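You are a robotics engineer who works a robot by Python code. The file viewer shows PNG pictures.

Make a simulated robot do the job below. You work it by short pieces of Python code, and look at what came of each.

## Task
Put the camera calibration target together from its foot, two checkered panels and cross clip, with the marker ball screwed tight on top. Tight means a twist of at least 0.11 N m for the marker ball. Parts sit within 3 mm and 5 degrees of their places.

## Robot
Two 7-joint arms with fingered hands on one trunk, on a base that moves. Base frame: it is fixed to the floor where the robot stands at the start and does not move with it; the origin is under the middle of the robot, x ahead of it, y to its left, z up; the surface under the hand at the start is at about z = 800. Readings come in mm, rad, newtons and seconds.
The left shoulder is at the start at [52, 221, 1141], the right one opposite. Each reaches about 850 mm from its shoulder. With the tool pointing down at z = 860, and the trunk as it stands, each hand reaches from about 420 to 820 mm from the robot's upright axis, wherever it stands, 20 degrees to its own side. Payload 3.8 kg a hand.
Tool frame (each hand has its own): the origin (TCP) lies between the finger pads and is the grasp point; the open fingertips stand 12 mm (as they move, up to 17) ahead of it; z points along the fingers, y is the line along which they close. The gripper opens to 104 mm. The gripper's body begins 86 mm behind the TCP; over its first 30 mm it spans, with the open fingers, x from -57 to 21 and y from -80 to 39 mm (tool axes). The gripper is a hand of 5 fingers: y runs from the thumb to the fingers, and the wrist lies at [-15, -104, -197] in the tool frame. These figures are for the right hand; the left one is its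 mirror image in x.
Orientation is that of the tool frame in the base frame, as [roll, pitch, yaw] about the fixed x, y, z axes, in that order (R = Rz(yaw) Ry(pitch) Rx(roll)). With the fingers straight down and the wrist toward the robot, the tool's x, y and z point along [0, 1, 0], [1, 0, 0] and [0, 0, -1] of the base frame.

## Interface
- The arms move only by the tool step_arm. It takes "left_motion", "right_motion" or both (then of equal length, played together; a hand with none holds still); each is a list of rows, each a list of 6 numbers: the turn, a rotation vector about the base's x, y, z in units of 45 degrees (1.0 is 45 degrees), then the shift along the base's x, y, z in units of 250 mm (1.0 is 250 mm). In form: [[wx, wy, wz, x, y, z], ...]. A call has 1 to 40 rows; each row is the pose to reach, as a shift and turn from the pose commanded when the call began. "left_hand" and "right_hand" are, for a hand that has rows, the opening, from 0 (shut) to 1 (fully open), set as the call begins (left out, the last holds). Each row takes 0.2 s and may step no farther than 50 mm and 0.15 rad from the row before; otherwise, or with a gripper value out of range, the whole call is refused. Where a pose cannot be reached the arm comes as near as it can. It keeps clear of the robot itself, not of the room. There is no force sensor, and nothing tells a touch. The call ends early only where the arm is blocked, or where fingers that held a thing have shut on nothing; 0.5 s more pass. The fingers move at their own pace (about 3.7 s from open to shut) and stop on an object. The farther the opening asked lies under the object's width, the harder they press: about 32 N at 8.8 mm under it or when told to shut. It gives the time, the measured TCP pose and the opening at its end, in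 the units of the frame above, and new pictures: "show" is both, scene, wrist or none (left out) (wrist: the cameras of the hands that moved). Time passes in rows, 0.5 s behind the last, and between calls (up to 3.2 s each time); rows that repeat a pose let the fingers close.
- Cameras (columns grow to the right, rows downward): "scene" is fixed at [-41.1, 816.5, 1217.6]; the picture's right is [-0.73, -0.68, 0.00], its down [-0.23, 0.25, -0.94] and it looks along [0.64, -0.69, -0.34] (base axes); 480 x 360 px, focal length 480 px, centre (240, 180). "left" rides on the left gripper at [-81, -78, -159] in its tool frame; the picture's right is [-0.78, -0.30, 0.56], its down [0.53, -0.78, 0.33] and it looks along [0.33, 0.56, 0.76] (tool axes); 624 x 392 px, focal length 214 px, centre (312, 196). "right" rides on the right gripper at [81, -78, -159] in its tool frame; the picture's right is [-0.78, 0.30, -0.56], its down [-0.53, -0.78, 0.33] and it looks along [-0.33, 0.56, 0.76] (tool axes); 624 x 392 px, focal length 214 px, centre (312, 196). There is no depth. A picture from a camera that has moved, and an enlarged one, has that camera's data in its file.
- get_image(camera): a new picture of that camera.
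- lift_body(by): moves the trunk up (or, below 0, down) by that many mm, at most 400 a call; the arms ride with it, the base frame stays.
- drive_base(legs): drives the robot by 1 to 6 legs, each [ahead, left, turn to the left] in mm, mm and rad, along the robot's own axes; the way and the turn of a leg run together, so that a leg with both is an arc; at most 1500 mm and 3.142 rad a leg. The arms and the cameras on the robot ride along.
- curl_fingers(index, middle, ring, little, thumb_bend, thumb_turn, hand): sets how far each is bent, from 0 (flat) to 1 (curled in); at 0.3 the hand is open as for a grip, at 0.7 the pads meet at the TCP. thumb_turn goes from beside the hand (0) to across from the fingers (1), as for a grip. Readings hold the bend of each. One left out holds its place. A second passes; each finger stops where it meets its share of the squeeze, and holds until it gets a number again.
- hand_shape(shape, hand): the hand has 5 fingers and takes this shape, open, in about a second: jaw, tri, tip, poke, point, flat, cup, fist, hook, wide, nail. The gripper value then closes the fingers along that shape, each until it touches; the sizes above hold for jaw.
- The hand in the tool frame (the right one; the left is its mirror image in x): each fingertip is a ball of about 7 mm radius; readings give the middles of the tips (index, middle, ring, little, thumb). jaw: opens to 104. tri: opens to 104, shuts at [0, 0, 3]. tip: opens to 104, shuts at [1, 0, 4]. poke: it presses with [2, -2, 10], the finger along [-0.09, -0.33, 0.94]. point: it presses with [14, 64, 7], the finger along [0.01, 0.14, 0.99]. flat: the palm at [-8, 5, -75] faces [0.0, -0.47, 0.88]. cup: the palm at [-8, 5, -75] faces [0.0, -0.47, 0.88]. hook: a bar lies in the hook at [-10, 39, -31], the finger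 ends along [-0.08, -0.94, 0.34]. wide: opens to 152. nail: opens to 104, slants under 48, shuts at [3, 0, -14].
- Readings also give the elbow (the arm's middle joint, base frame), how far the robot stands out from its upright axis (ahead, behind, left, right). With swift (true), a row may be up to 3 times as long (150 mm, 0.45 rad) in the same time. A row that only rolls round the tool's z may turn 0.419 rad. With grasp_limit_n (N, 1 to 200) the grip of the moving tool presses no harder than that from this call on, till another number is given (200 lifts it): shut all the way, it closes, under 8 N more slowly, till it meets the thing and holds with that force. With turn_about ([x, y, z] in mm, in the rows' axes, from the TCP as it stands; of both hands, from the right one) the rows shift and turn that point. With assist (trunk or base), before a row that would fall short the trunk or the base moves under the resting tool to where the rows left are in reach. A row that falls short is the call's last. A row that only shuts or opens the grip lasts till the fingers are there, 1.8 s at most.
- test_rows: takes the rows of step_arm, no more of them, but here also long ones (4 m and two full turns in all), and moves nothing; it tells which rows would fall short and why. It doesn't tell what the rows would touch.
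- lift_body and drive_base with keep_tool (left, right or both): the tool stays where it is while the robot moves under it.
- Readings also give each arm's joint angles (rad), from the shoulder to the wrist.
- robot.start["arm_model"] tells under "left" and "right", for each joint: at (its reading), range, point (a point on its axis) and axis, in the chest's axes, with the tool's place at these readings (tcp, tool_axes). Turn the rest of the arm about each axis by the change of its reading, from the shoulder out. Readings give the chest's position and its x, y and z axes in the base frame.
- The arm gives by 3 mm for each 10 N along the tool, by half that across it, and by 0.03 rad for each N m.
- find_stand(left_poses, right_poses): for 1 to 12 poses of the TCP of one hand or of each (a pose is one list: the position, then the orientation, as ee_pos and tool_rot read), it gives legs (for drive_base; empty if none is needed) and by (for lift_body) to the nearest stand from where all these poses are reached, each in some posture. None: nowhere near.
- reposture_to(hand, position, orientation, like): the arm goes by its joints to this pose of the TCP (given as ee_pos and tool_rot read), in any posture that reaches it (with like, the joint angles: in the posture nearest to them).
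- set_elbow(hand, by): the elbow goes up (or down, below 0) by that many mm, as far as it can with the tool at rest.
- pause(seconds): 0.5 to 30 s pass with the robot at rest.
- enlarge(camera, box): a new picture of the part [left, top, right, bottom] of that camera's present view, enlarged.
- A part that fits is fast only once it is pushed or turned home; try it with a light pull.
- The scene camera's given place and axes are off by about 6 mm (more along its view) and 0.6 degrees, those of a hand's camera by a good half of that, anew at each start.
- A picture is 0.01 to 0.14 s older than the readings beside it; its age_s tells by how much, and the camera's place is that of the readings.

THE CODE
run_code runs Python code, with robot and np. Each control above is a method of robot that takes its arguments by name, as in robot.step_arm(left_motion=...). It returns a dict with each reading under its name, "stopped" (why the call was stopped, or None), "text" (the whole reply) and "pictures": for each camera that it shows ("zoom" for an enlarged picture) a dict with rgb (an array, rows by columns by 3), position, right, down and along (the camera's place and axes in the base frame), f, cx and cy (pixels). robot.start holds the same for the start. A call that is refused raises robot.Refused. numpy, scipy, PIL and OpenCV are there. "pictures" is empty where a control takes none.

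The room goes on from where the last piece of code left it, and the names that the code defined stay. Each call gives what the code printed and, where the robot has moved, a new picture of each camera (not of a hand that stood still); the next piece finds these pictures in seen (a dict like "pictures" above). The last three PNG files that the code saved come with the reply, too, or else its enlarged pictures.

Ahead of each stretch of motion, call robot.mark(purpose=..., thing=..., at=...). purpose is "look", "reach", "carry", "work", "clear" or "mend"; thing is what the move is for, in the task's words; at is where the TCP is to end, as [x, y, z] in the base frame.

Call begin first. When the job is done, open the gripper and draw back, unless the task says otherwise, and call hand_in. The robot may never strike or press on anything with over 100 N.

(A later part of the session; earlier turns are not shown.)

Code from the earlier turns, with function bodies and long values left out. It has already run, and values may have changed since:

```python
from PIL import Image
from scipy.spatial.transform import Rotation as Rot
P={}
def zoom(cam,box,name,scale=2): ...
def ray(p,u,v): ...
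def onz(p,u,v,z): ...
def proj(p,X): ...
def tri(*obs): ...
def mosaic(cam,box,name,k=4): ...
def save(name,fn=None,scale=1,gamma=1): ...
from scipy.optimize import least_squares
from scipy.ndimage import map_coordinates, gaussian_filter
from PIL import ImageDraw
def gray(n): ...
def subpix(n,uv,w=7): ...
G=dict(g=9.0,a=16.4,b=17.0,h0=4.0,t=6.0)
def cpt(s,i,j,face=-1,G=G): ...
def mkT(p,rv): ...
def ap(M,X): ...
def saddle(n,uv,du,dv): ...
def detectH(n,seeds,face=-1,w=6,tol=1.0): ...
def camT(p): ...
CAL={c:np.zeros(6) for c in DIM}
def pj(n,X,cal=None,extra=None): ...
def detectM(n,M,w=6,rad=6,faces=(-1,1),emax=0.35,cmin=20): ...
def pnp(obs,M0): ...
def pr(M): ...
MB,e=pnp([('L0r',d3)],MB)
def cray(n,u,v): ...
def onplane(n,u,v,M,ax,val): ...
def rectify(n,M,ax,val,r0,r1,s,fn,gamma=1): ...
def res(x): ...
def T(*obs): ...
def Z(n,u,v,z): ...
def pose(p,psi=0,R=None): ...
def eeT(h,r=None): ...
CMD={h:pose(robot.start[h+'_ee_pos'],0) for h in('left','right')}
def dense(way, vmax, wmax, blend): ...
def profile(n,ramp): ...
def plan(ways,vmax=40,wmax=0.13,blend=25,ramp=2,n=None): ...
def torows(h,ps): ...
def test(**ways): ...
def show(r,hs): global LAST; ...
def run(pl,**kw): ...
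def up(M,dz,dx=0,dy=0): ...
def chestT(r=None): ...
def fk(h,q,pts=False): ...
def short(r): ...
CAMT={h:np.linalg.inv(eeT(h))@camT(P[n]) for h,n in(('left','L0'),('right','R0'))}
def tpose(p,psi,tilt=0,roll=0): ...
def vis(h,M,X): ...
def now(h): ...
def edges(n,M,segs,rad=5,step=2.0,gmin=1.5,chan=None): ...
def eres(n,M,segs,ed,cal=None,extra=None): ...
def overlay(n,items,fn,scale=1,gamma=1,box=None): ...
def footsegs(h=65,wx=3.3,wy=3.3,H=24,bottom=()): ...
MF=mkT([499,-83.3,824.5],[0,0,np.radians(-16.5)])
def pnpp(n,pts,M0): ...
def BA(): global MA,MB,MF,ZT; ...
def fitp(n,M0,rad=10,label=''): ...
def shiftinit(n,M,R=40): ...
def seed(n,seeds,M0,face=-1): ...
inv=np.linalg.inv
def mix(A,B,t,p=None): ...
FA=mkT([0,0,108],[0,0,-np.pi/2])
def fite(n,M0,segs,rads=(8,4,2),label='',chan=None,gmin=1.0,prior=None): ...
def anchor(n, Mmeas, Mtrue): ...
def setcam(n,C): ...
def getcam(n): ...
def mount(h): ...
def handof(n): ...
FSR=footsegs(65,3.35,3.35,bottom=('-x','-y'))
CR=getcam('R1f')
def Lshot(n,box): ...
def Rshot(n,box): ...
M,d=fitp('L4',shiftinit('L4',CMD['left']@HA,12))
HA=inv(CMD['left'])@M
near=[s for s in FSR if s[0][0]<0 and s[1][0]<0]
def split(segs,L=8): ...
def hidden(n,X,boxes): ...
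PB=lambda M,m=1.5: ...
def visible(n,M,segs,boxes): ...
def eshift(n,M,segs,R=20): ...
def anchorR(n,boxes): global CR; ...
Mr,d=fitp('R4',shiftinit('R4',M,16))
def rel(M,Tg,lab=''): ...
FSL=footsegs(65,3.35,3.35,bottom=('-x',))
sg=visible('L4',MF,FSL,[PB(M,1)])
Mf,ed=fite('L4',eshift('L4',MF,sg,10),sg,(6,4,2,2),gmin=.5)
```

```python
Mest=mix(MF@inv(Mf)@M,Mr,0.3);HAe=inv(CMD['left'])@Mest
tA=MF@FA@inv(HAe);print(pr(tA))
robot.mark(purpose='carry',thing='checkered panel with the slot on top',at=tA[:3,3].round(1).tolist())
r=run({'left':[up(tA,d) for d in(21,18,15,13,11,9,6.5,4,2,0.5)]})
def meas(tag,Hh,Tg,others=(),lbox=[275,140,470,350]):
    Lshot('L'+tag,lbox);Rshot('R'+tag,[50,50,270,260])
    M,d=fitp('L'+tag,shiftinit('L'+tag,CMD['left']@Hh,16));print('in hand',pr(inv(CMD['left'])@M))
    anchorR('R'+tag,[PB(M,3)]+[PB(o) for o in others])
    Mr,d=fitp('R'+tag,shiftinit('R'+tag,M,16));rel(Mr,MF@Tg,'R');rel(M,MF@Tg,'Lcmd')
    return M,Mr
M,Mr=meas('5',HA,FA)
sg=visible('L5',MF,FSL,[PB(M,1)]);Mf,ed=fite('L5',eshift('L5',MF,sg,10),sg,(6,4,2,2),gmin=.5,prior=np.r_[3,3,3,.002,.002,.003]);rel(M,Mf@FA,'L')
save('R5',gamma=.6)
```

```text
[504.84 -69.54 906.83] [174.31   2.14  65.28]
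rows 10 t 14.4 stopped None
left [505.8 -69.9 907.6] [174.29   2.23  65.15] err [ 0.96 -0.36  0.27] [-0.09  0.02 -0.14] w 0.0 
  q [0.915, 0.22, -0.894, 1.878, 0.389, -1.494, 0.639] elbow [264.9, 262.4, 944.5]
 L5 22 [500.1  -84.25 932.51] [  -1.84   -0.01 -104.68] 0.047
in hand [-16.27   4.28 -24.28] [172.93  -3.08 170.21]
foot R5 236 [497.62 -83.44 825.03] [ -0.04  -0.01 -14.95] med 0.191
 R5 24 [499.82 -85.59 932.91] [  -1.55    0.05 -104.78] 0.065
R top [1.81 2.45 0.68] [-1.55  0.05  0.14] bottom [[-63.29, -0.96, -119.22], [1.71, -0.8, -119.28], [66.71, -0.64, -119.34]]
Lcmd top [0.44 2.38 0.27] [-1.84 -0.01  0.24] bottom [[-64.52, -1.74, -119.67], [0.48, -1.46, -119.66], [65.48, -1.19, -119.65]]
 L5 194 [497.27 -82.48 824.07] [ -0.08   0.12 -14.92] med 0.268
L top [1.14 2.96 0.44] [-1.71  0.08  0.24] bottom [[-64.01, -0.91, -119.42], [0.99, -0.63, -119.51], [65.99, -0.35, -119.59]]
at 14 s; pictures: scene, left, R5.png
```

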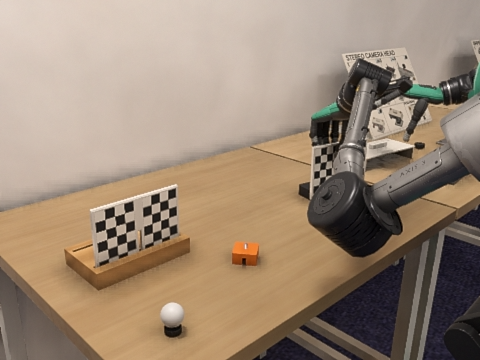

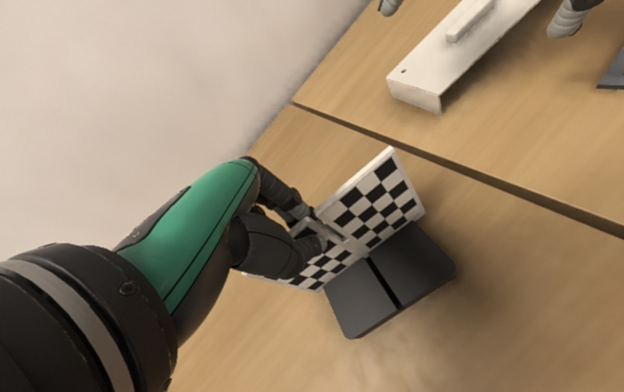

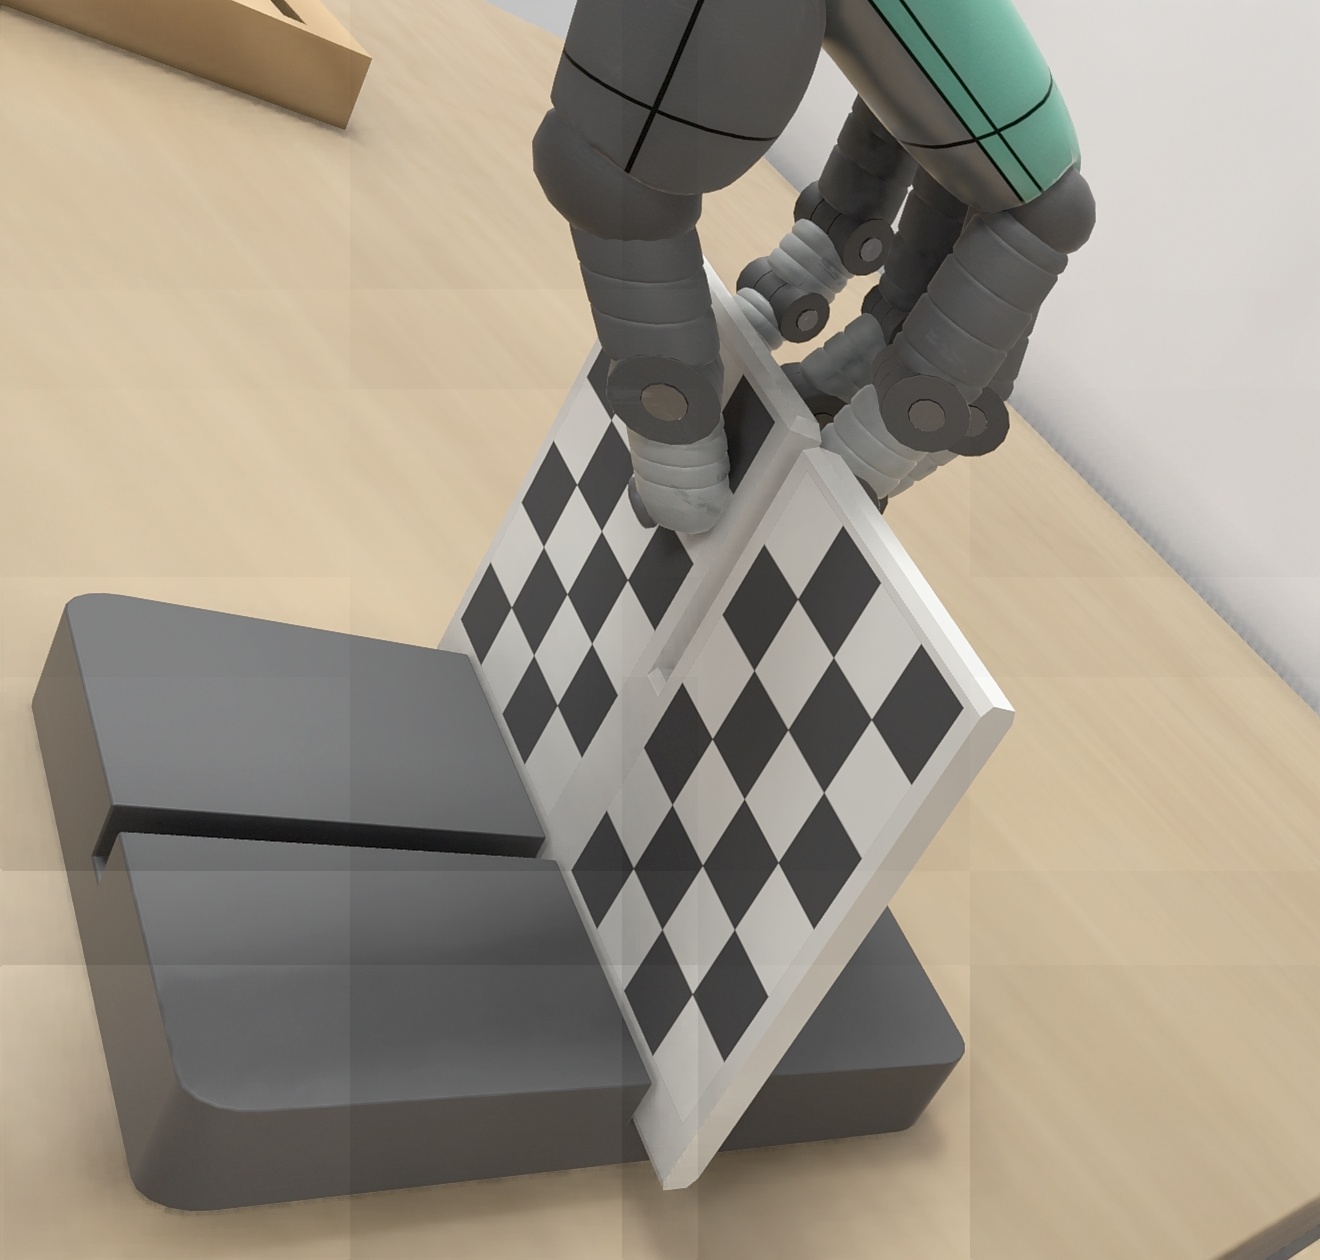

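```python
RA=(MF@FA)[:3,:3]
d=RA@np.array([-1.1,-2.1,0])
c=CMD['left']
robot.mark(purpose='work',thing='checkered panel with the slot on top',at=up(c,-2,d[0],d[1])[:3,3].round(1).tolist())
r=run({'left':[up(c,0,d[0],d[1]),up(c,-0.8,d[0],d[1]),up(c,-2,d[0],d[1])]})
M,Mr=meas('6',HA,FA)
sg=visible('L6',MF,FSL,[PB(M,1)]);Mf,ed=fite('L6',eshift('L6',MF,sg,10),sg,(6,4,2,2),gmin=.5,prior=np.r_[3,3,3,.002,.002,.003]);rel(M,Mf@FA,'L')
```

```text
rows 3 t 15.2 stopped None
left [503.5 -68.6 907.4] [174.18   2.29  65.15] err [ 0.41 -0.66  2.07] [-0.19 -0.06 -0.13] w 0.0 
  q [0.908, 0.227, -0.892, 1.888, 0.386, -1.494, 0.641] elbow [266.3, 267.8, 941.4]
 L6 22 [497.26 -82.79 930.52] [   0.16    0.06 -104.56] 0.047
in hand [-16.86   3.35 -24.37] [174.93  -3.16 170.1 ]
foot R6 240 [498.   -83.62 823.03] [ -0.01   0.03 -14.91] med 0.194
 R6 24 [496.24 -84.3  932.88] [   0.36    0.05 -104.67] 0.055
R top [ 1.49 -1.34  0.65] [0.36 0.05 0.25] bottom [[-63.62, -0.86, -119.28], [1.37, -0.58, -119.35], [66.37, -0.3, -119.41]]
Lcmd top [-0.23 -0.74 -1.71] [0.16 0.06 0.36] bottom [[-65.36, -0.8, -121.64], [-0.36, -0.39, -121.71], [64.63, 0.01, -121.78]]
 L6 194 [498.21 -82.2  822.18] [ -0.08   0.15 -14.92] med 0.253
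L top [ 0.97 -1.06  0.34] [0.32 0.14 0.36] bottom [[-64.33, -0.81, -119.5], [0.67, -0.39, -119.66], [65.67, 0.02, -119.82]]
at 15 s; pictures: scene, left, 187_zoom.png, 188_zoom.png, 189_zoom.png
```

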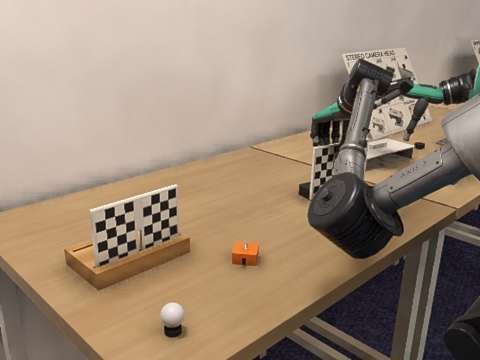

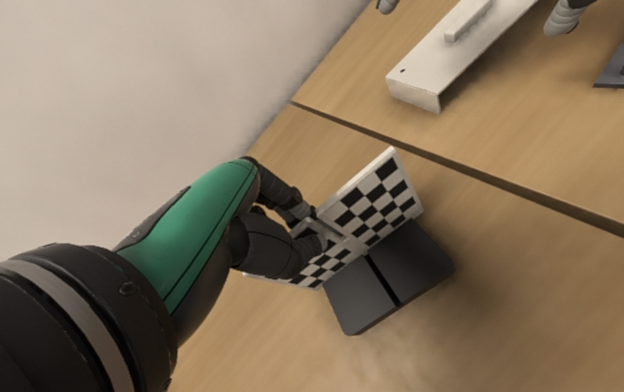

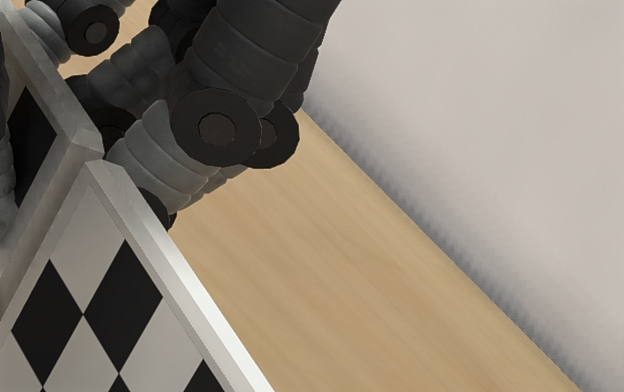

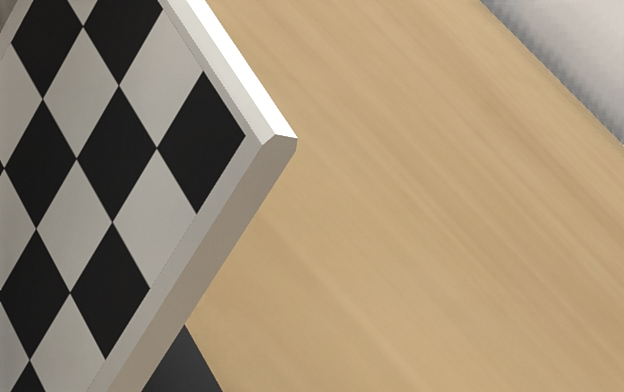

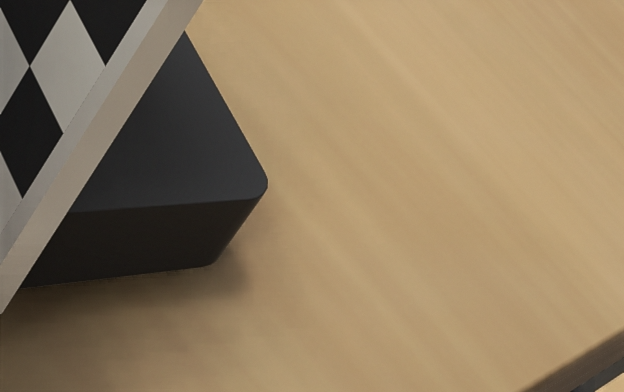

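```python
d=RA@np.array([-0.2,0.5,0]);c=CMD['left']
robot.mark(purpose='work',thing='checkered panel with the slot on top',at=up(c,2.6,d[0],d[1])[:3,3].round(1).tolist())
r=run({'left':[up(c,2.6,d[0],d[1])]})
M,Mr=meas('7',HA,FA)
sg=visible('L7',MF,FSL,[PB(M,1)]);Mf,ed=fite('L7',eshift('L7',MF,sg,10),sg,(6,4,2,2),gmin=.5,prior=np.r_[3,3,3,.002,.002,.003]);rel(M,Mf@FA,'L')
rectify('L7',M,1,-3,(-30,30),(-135,-50),12,'a',.5)
```

```text
rows 1 t 15.8 stopped None
left [503.7 -67.  907.9] [174.24   2.29  65.15] err [ 0.08  0.87 -0.03] [-0.17 -0.   -0.14] w 0.0 
  q [0.908, 0.229, -0.89, 1.888, 0.389, -1.496, 0.639] elbow [266.3, 267.8, 941.4]
 L7 22 [497.85 -82.74 933.04] [   0.      0.04 -104.56] 0.044
in hand [-16.85   3.39 -24.28] [174.77  -3.14 170.09]
foot R7 244 [497.67 -83.19 824.55] [  0.    -0.02 -14.92] med 0.184
 R7 24 [496.98 -83.53 932.89] [   0.1     0.05 -104.68] 0.051
R top [ 0.55 -0.82  0.66] [0.1  0.05 0.24] bottom [[-64.55, -0.89, -119.28], [0.45, -0.62, -119.34], [65.44, -0.34, -119.39]]
Lcmd top [-0.44 -0.18  0.8 ] [0.   0.04 0.36] bottom [[-65.52, -0.59, -119.15], [-0.52, -0.18, -119.2], [64.48, 0.24, -119.24]]
 L7 193 [498.27 -82.96 824.61] [ -0.09   0.14 -14.9 ] med 0.221
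L top [ 0.05 -0.73  0.42] [0.14 0.13 0.35] bottom [[-65.21, -0.82, -119.43], [-0.21, -0.43, -119.58], [64.79, -0.03, -119.72]]
at 16 s; pictures: scene, a.png
```

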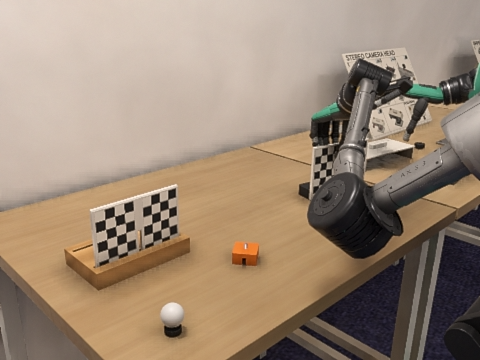

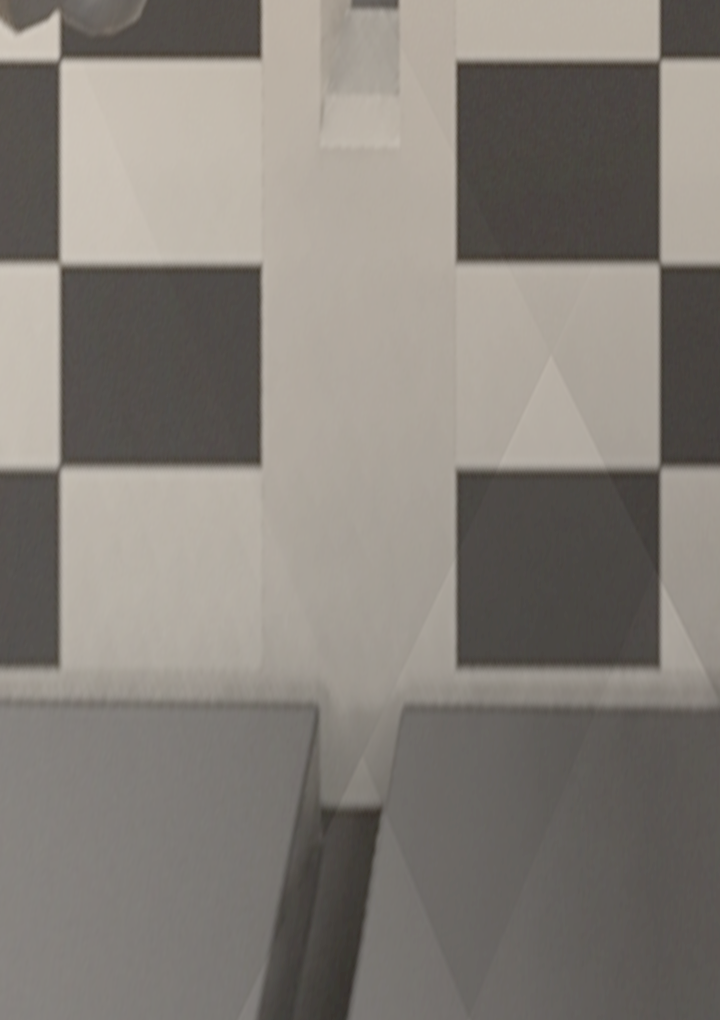

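```python
c=CMD['left']
robot.mark(purpose='clear',thing='checkered panel with the slot on top',at=up(c,60)[:3,3].round(1).tolist())
r=run({'left':[c]},left_hand=0.28)
Rh=Rot.from_euler('xyz',[174.8,-1.0,170.5],degrees=True).as_matrix()
print(inv(HA)[:3,3])
gB=pose(ap(MB,[-32,1.7,-23]),R=MB[:3,:3]@Rh.T);print(pr(gB))
pl=plan({'left':[up(c,75),up(gB,80),gB]},vmax=42,blend=35,ramp=3)
print(np.array([p[:3,3] for p in pl['left']]).round())
print(short(test(**pl)))
```

```text
rows 1 t 17.2 stopped None
left [504.7 -67.3 909.2] [174.35   2.41  65.32] err [1.08 0.57 1.27] [-0.22  0.15  0.03] w 30.1 
  q [0.909, 0.227, -0.89, 1.888, 0.389, -1.496, 0.639] elbow [264.0, 263.1, 943.0]
[-14.813   2.127 -24.634]
[568.59 444.11 903.23] [174.71   0.13  78.08]
[[504. -68. 915.]
 [504. -68. 935.]
 [504. -64. 968.]
 [509. -29. 983.]
 [514.  11. 983.]
 [519.  51. 983.]
 [524.  91. 983.]
 [529. 131. 983.]
 [534. 171. 983.]
 [539. 211. 983.]
 [544. 251. 983.]
 [549. 291. 983.]
 [554. 331. 983.]
 [559. 370. 983.]
 [564. 410. 983.]
 [568. 442. 963.]
 [569. 444. 930.]
 [569. 444. 910.]
 [569. 444. 903.]]
[]
at 18 s; pictures: scene, left
```

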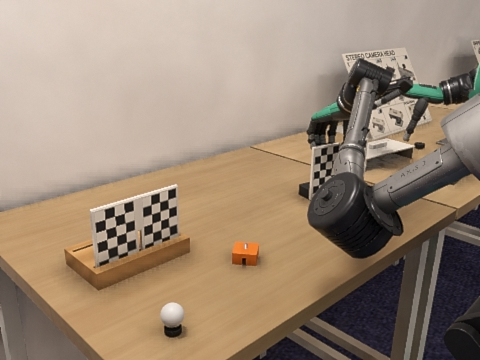

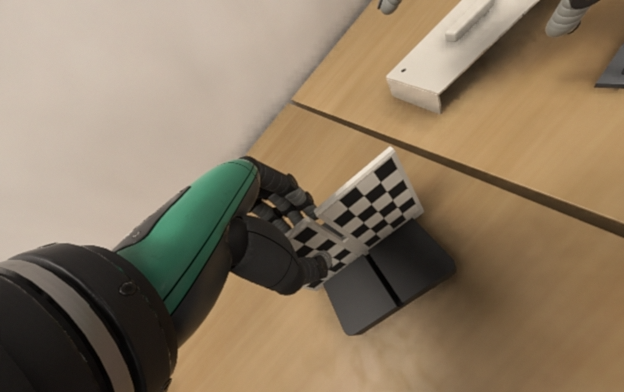

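```python
robot.mark(purpose='reach',thing='checkered panel with the slot below',at=gB[:3,3].round(1).tolist())
pl=plan({'left':[up(c,75),up(gB,80),gB]},vmax=42,blend=35,ramp=4)
r=run(pl)
Lshot('L8',[275,120,470,300]);M,d=fitp('L8',shiftinit('L8',MB,16));print('tcp in panel',inv(inv(CMD['left'])@M)[:3,3])
Rshot('R8',[50,50,270,260]);anchorR('R8',[PB(MF@FA,3)]);MA1,d=fitp('R8',shiftinit('R8',MF@FA,16));rel(MA1,MF@FA,'R')
save('L8')
```

```text
rows 20 t 21.9 stopped None
left [567.8 443.7 904.2] [174.92   0.23  78.21] err [-0.79 -0.41  0.97] [-0.06  0.23  0.13] w 30.7 
  q [0.504, 0.972, -0.012, 1.567, 1.121, -1.194, -0.202] elbow [137.1, 461.7, 994.8]
 L8 23 [565.39 412.27 927.07] [  0.12  -0.01 -92.5 ] 0.047
tcp in panel [-31.958   1.764 -23.842]
foot R8 240 [498.16 -83.29 824.19] [  0.03  -0.03 -14.91] med 0.161
 R8 30 [497.11 -83.15 932.92] [   0.11    0.05 -104.91] 0.058
R top [ 0.16 -0.79  0.69] [0.11 0.05 0.01] bottom [[-64.94, -0.57, -119.25], [0.06, -0.57, -119.31], [65.06, -0.56, -119.36]]
at 22 s; pictures: scene, left, L8.png
```

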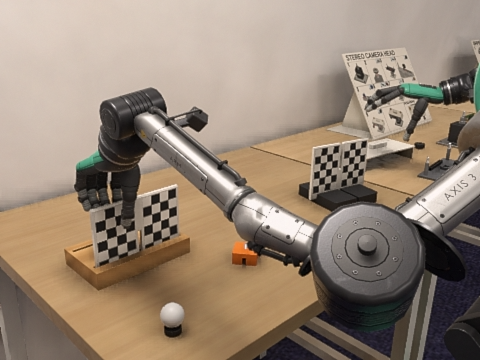

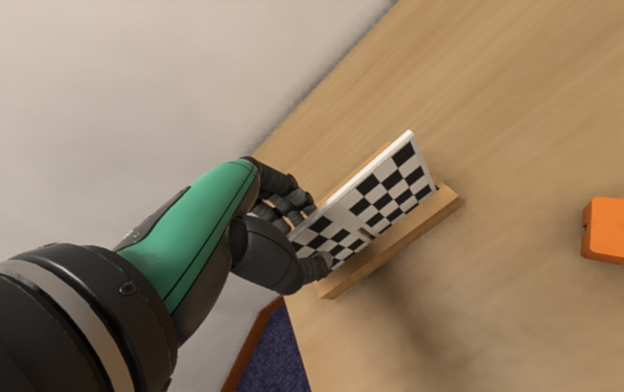

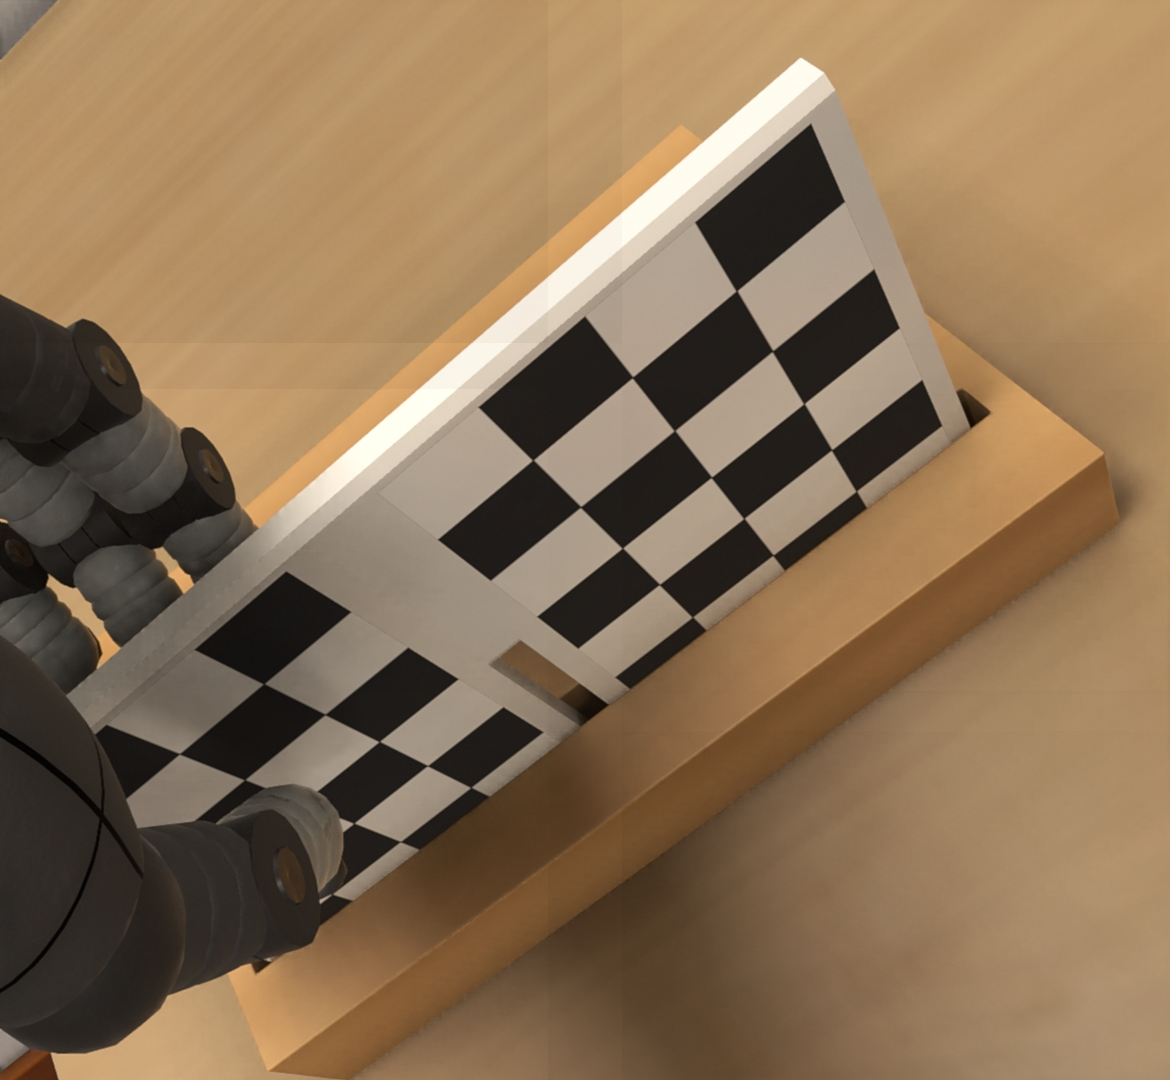

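```python
HB=inv(CMD['left'])@M
r=run({'left':[gB]},left_hand=0.0);print(r['left_fingertips'])
robot.mark(purpose='carry',thing='checkered panel with the slot below',at=[529,-93,909])
r=run(plan({'left':[up(gB,50)]},vmax=14));print(r['left_fingertips'])
```

```text
rows 1 t 23.7 stopped None
left [568.  443.6 904.3] [174.92   0.23  78.21] err [-0.59 -0.51  1.07] [-0.06  0.23  0.13] w 0.0 
  q [0.504, 0.972, -0.012, 1.569, 1.121, -1.192, -0.202] elbow [137.1, 461.7, 994.8]
[[-5.7, 6.1, 4.7], [9.4, 5.3, 3.7], [26.8, 2.1, 1.3], [41.5, 1.4, -11.5], [-1.3, -8.7, 1.4]]
rows 6 t 25.2 stopped None
left [568.2 443.4 953.5] [174.92   0.11  78.21] err [-0.39 -0.71  0.27] [0.05 0.21 0.13] w 0.0 
  q [0.609, 1.005, -0.024, 1.585, 1.143, -1.293, -0.166] elbow [148.0, 466.8, 1015.0]
[[-6.2, 6.4, 5.1], [9.6, 3.5, 2.8], [26.8, 0.5, -0.2], [41.5, 1.4, -11.5], [-2.2, -9.4, 1.8]]
at 25 s; pictures: scene, left
```

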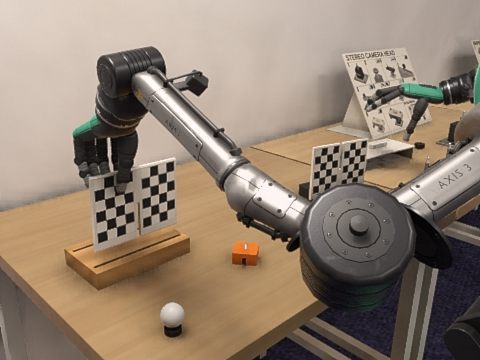

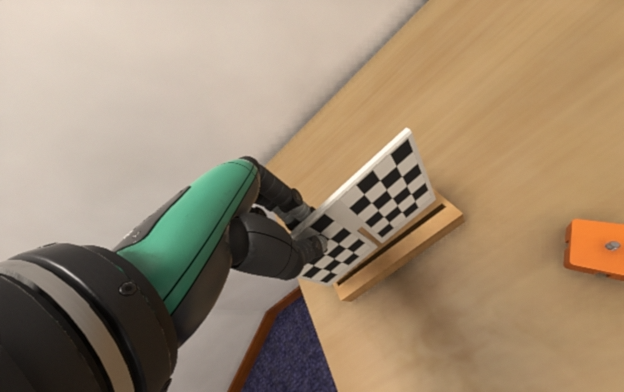

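```python
Lshot('L9',[255,110,470,310]);mosaic('scene',[60,130,195,292],'S9',6)
M,d=fitp('L9',shiftinit('L9',CMD['left']@HB,20));print('before',pr(HB),'now',pr(inv(CMD['left'])@M))
Ms,d=fitp('S9',shiftinit('S9',M,14))
save('L9');save('S9')
```

```text
L9 23 [566.66 410.36 976.19] [ -0.63   1.91 -89.27] 0.039
before [-31.87   5.62 -23.35] [174.91  -0.98 170.63] now [-33.47   7.17 -22.32] [174.23  -3.18 167.58]
 S9 27 [566.49 409.99 975.4 ] [ -0.76   2.02 -89.13] 0.083
at 25 s; pictures: L9.png, S9.png
```

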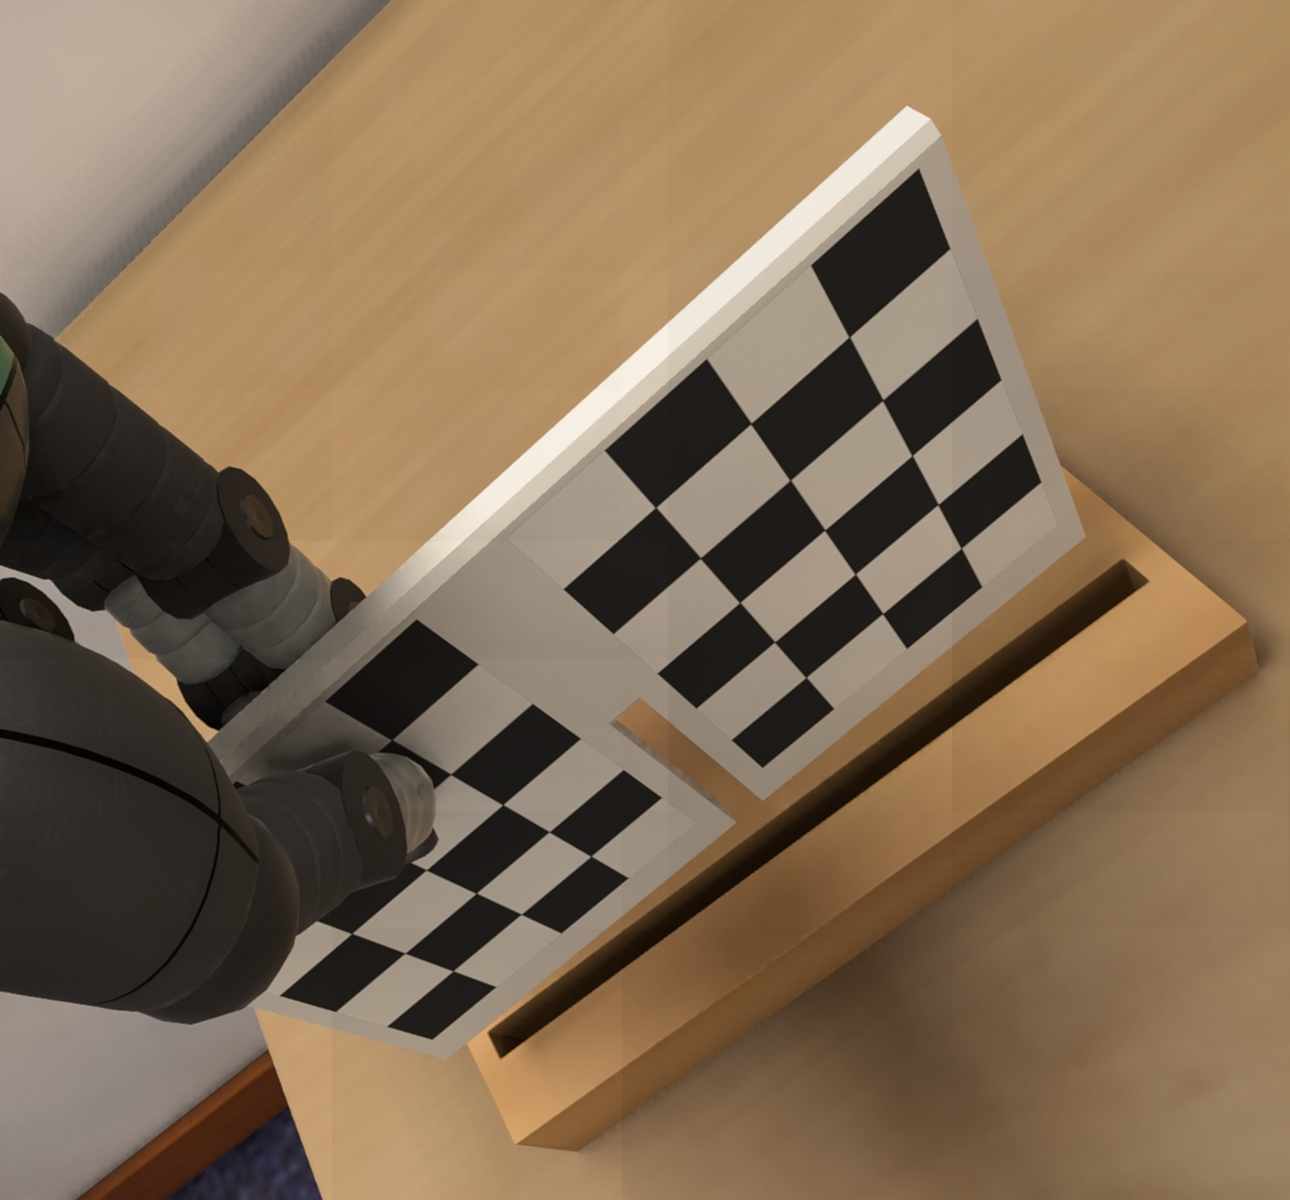

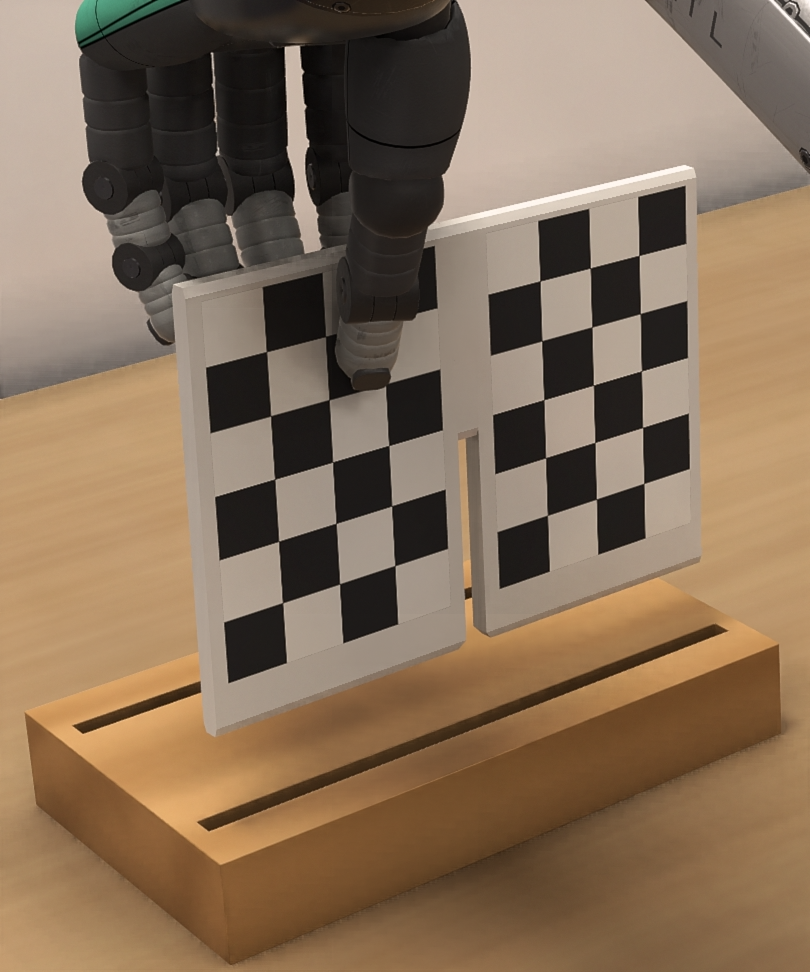

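```python
HB=inv(CMD['left'])@M
FB=mkT([0,0,108],[0,0,np.pi])
tB=MF@FB@inv(HB);print(pr(tB))
pl=plan({'left':[mix(CMD['left'],tB,0.6,[548,140,1058]),up(tB,148,3,25),up(tB,130)]},vmax=36,blend=45,ramp=3)
s=short(test(**pl));print(s)
if not s:
    robot.mark(purpose='carry',thing='checkered panel with the slot below',at=tB[:3,3].round(1).tolist())
    r=run(pl);print(r['left_fingertips'])
```

```text
[529.06 -94.22 908.19] [173.68   1.85 -27.6 ]
[]
rows 19 t 29.5 stopped None
left [ 529.1  -94.2 1038.4] [173.43   1.43 -27.5 ] err [0.04 0.02 0.21] [-0.41 -0.26  0.11] w 0.0 
  q [1.611, -0.045, -0.93, 0.761, 1.759, -1.709, -1.18] elbow [343.7, 181.7, 1127.1]
[[-6.2, 6.4, 5.1], [9.6, 3.5, 2.8], [27.4, 1.2, -1.6], [41.5, 1.4, -11.5], [-0.5, -8.8, 1.5]]
at 29 s; pictures: scene, left
```

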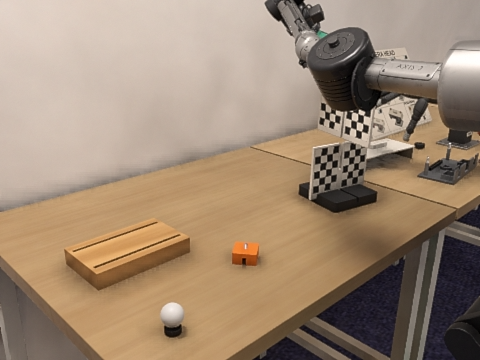

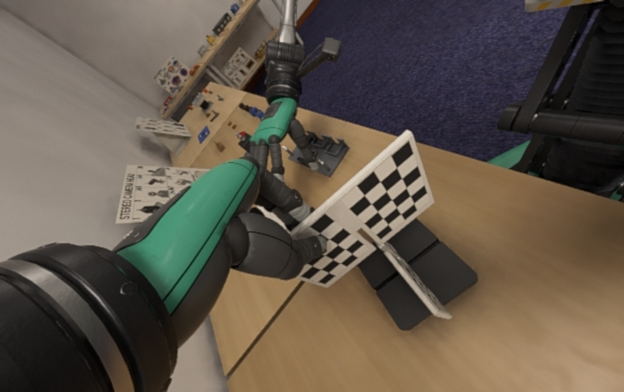

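```python
def blank(): Image.new('RGB',(8,8)).save('a.png')
def measB(tag,scene=True):
    global HB,CR
    Lshot('L'+tag,[280,120,490,340]);Rshot('R'+tag,[50,0,340,260])
    M,d=fitp('L'+tag,shiftinit('L'+tag,CMD['left']@HB,16));HB=inv(CMD['left'])@M;print('in hand',pr(HB))
    anchorR('R'+tag,[PB(M,3),PB(MF@FA,3)])
    out={'L':M}
    a,d=fitp('R'+tag,shiftinit('R'+tag,MF@FA,8),label='A');b,d=fitp('R'+tag,shiftinit('R'+tag,M,20),label='B');out['R']=(a,b)
    if scene:
        mosaic('scene',[295,90,385,215],'S'+tag,6)
        a,d=fitp('S'+tag,shiftinit('S'+tag,MF@FA,8),label='A');b,d=fitp('S'+tag,shiftinit('S'+tag,M,10),label='B');out['S']=(a,b)
    rel(M,MF@FB,'B Lcmd')
    for k in 'RS':
        if k in out: rel(out[k][0],MF@FA,'A '+k);rel(out[k][1],MF@FB,'B '+k)
    return out
o=measB('10');save('R10',gamma=.7,scale=.8);save('S10',scale=1.5)
```

```text
L10 23 [ 497.64  -83.42 1061.28] [ -0.22   1.48 165.06] 0.04
in hand [-33.58   7.38 -21.33] [174.    -4.65 167.75]
foot R10 235 [497.67 -83.22 824.36] [ -0.03   0.05 -14.95] med 0.172
A R10 29 [497.1  -83.02 932.82] [   0.16    0.08 -104.88] 0.062
B R10 22 [ 494.82  -86.1  1061.31] [ -0.03   1.96 165.2 ] 0.077
A S10 29 [497.61 -82.1  932.47] [   0.05   -0.   -104.88] 0.162
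B S10 14 [ 496.49  -86.27 1060.52] [ -0.09   1.84 165.25] 0.143
B Lcmd top [  0.21   0.28 129.05] [-0.22  1.48 -0.02] bottom [[-67.86, -0.15, 10.76], [-2.88, -0.18, 9.09], [62.09, -0.21, 7.41]]
A R top [ 0.03 -0.83  0.59] [0.16 0.08 0.04] bottom [[-65.13, -0.54, -119.32], [-0.13, -0.5, -119.41], [64.87, -0.46, -119.49]]
B R top [  2.24   3.59 129.08] [-0.03  1.96  0.12] bottom [[-66.84, 3.38, 11.38], [-1.87, 3.52, 9.15], [63.09, 3.65, 6.93]]
A S top [-0.99 -0.58  0.24] [ 0.05 -0.    0.04] bottom [[-65.98, -0.51, -119.76], [-0.98, -0.47, -119.76], [64.02, -0.43, -119.76]]
B S top [  0.58   3.33 128.29] [-0.09  1.84  0.17] bottom [[-68.23, 2.93, 10.44], [-3.27, 3.12, 8.35], [61.7, 3.32, 6.27]]
at 29 s; pictures: R10.png, S10.png
```

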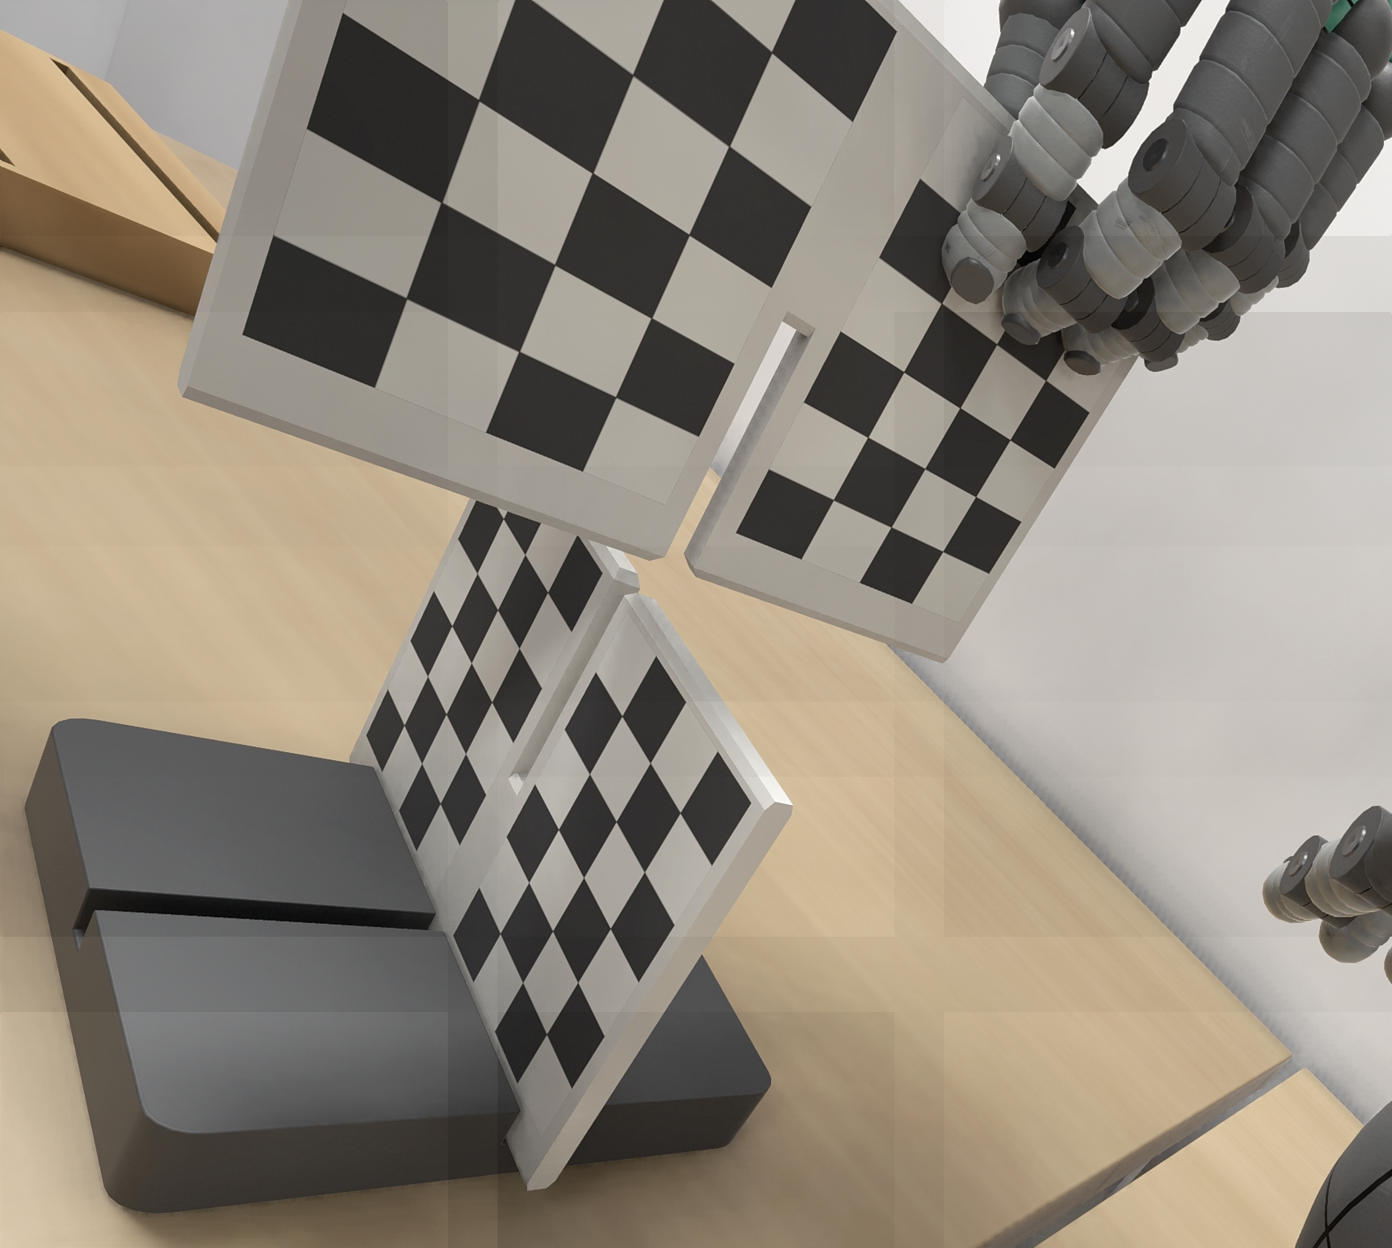

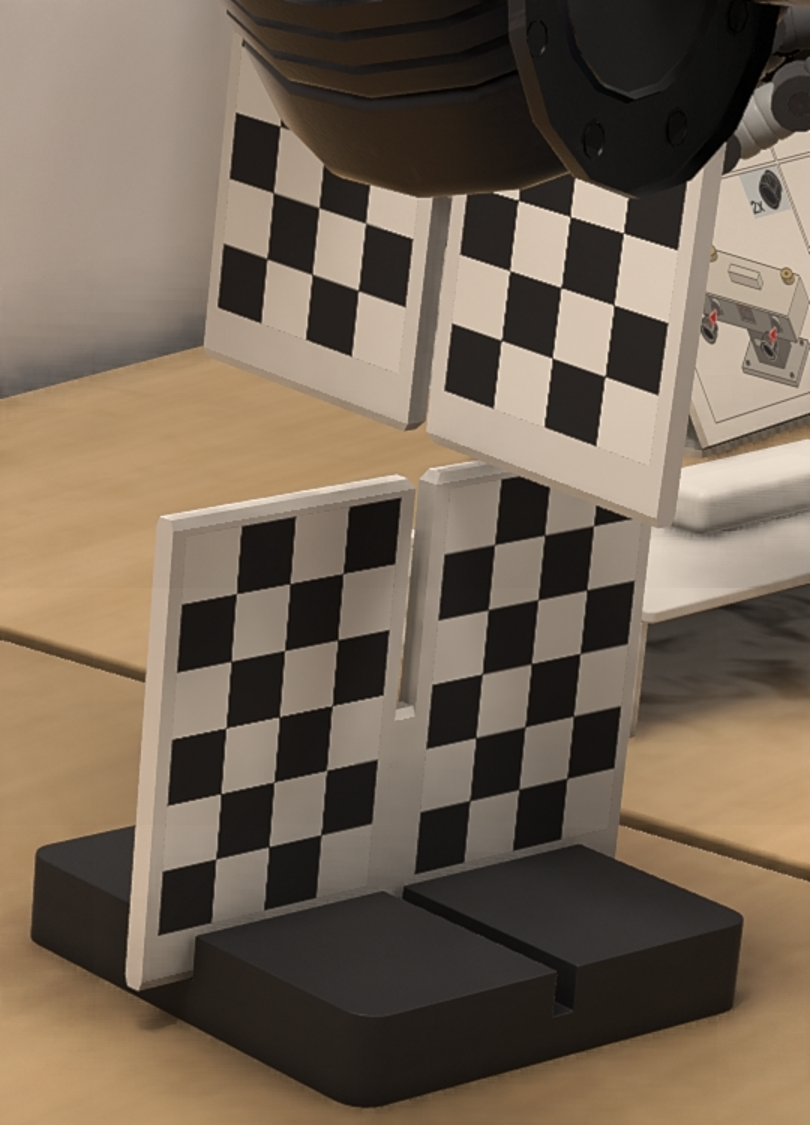

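```python
G['t']=6.4
def joint(tag,M,cams='RS',Aref=None):
    obs=[]
    for k in cams:
        n=k+tag;a,d=fitp(n,shiftinit(n,MF@FA,8),label='A')
        if len(d)<6: continue
        anchor(n,a,MF@FA);b,d=fitp(n,shiftinit(n,M,12),label='B');obs.append((n,d))
    B,e=pnp(obs,M);rel(B,MF@FB,'joint %.3f'%e);return B
B=joint('10',o['R'][1])
tB=MF@FB@inv(B)@CMD['left'];print(pr(tB))
pl={'left':[mix(CMD['left'],up(tB,126),.6),up(tB,126)]+[up(tB,z) for z in(121,114,104,92,80,71,66)]}
robot.mark(purpose='carry',thing='checkered panel with the slot below',at=tB[:3,3].round(1).tolist())
r=run(pl)
o=measB('11');B=joint('11',o['R'][1]);blank();save('R11',gamma=.7,scale=.6);save('S11',scale=1.2)
```

```text
A R10 29 [497.29 -83.07 932.83] [   0.16    0.08 -104.88] 0.062
B R10 22 [ 495.88  -85.97 1060.73] [  0.04   1.8  165.16] 0.077
A S10 29 [497.8  -82.15 932.47] [   0.05   -0.   -104.88] 0.162
B S10 14 [ 496.66  -87.55 1060.28] [ -0.09   1.79 165.22] 0.143
joint 0.141 top [  1.25   3.17 128.49] [0.06 1.8  0.09] bottom [[-67.49, 3.2, 10.59], [-2.52, 3.3, 8.55], [62.45, 3.39, 6.51]]
[530.38 -91.32 908.64] [173.34   3.62 -27.7 ]
rows 9 t 31.9 stopped None
left [530.9 -90.  975.2] [173.49   3.72 -27.62] err [0.52 1.32 0.56] [0.18 0.02 0.08] w 0.0 
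  q [1.573, -0.007, -1.122, 0.75, 1.888, -1.614, -1.253] elbow [342.1, 192.0, 1108.7]
 L11 23 [500.2  -79.81 998.89] [ -0.39  -0.42 162.98] 0.038
in hand [-33.53   6.38 -21.58] [173.72  -4.35 169.73]
foot R11 233 [497.93 -83.04 824.18] [ -0.01   0.01 -14.91] med 0.176
A R11 17 [496.39 -82.88 932.86] [   0.59    0.08 -104.89] 0.061
B R11 23 [497.22 -82.04 999.23] [ -0.63  -0.2  163.15] 0.062
A S11 18 [497.61 -82.97 932.12] [   0.36   -0.03 -104.91] 0.161
B S11 22 [498.06 -81.27 998.71] [ -0.58  -0.34 163.12] 0.195
B Lcmd top [-1.34 -3.88 66.65] [-0.39 -0.42 -2.1 ] bottom [[-65.44, -2.34, -53.82], [-0.49, -4.72, -53.34], [64.47, -7.11, -52.86]]
A R top [ 0.08 -1.55  0.63] [0.59 0.08 0.03] bottom [[-65.08, -0.35, -119.28], [-0.08, -0.32, -119.36], [64.92, -0.28, -119.45]]
B R top [ 0.97 -0.95 66.99] [-0.63 -0.2  -1.93] bottom [[-63.63, -0.1, -53.22], [1.33, -2.29, -53.0], [66.3, -4.48, -52.78]]
A S top [-0.15 -0.35 -0.11] [ 0.36 -0.03  0.01] bottom [[-65.1, 0.39, -120.14], [-0.1, 0.4, -120.11], [64.9, 0.42, -120.08]]
B S top [ 0.35 -1.91 66.48] [-0.58 -0.34 -1.96] bottom [[-63.94, -0.93, -53.9], [1.02, -3.15, -53.51], [65.98, -5.37, -53.12]]
A R11 17 [496.39 -82.88 932.86] [   0.59    0.08 -104.89] 0.061
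B R11 23 [499.42 -82.45 998.59] [ -0.54  -0.78 163.12] 0.062
A S11 18 [497.61 -82.97 932.12] [   0.36   -0.03 -104.91] 0.161
B S11 22 [498.76 -81.64 998.83] [ -0.59  -0.7  163.11] 0.195
joint 0.206 top [-1.24 -1.06 66.36] [-0.57 -0.77 -1.96] bottom [[-64.62, -0.08, -54.5], [0.33, -2.31, -53.62], [65.29, -4.53, -52.75]]
at 32 s; pictures: scene, left, a.png, R11.png, S11.png
```

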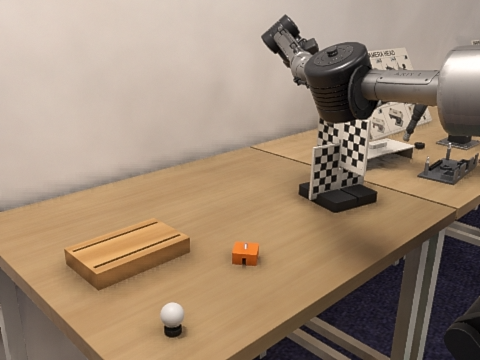

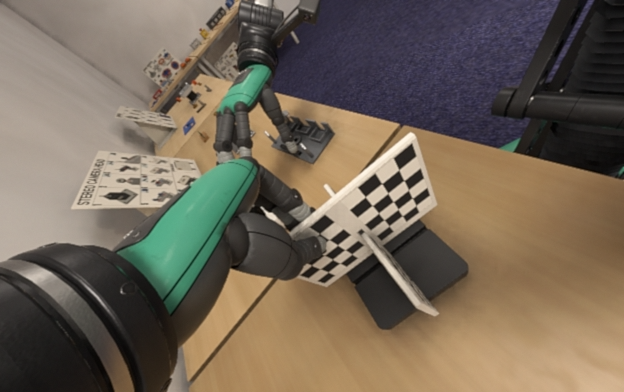

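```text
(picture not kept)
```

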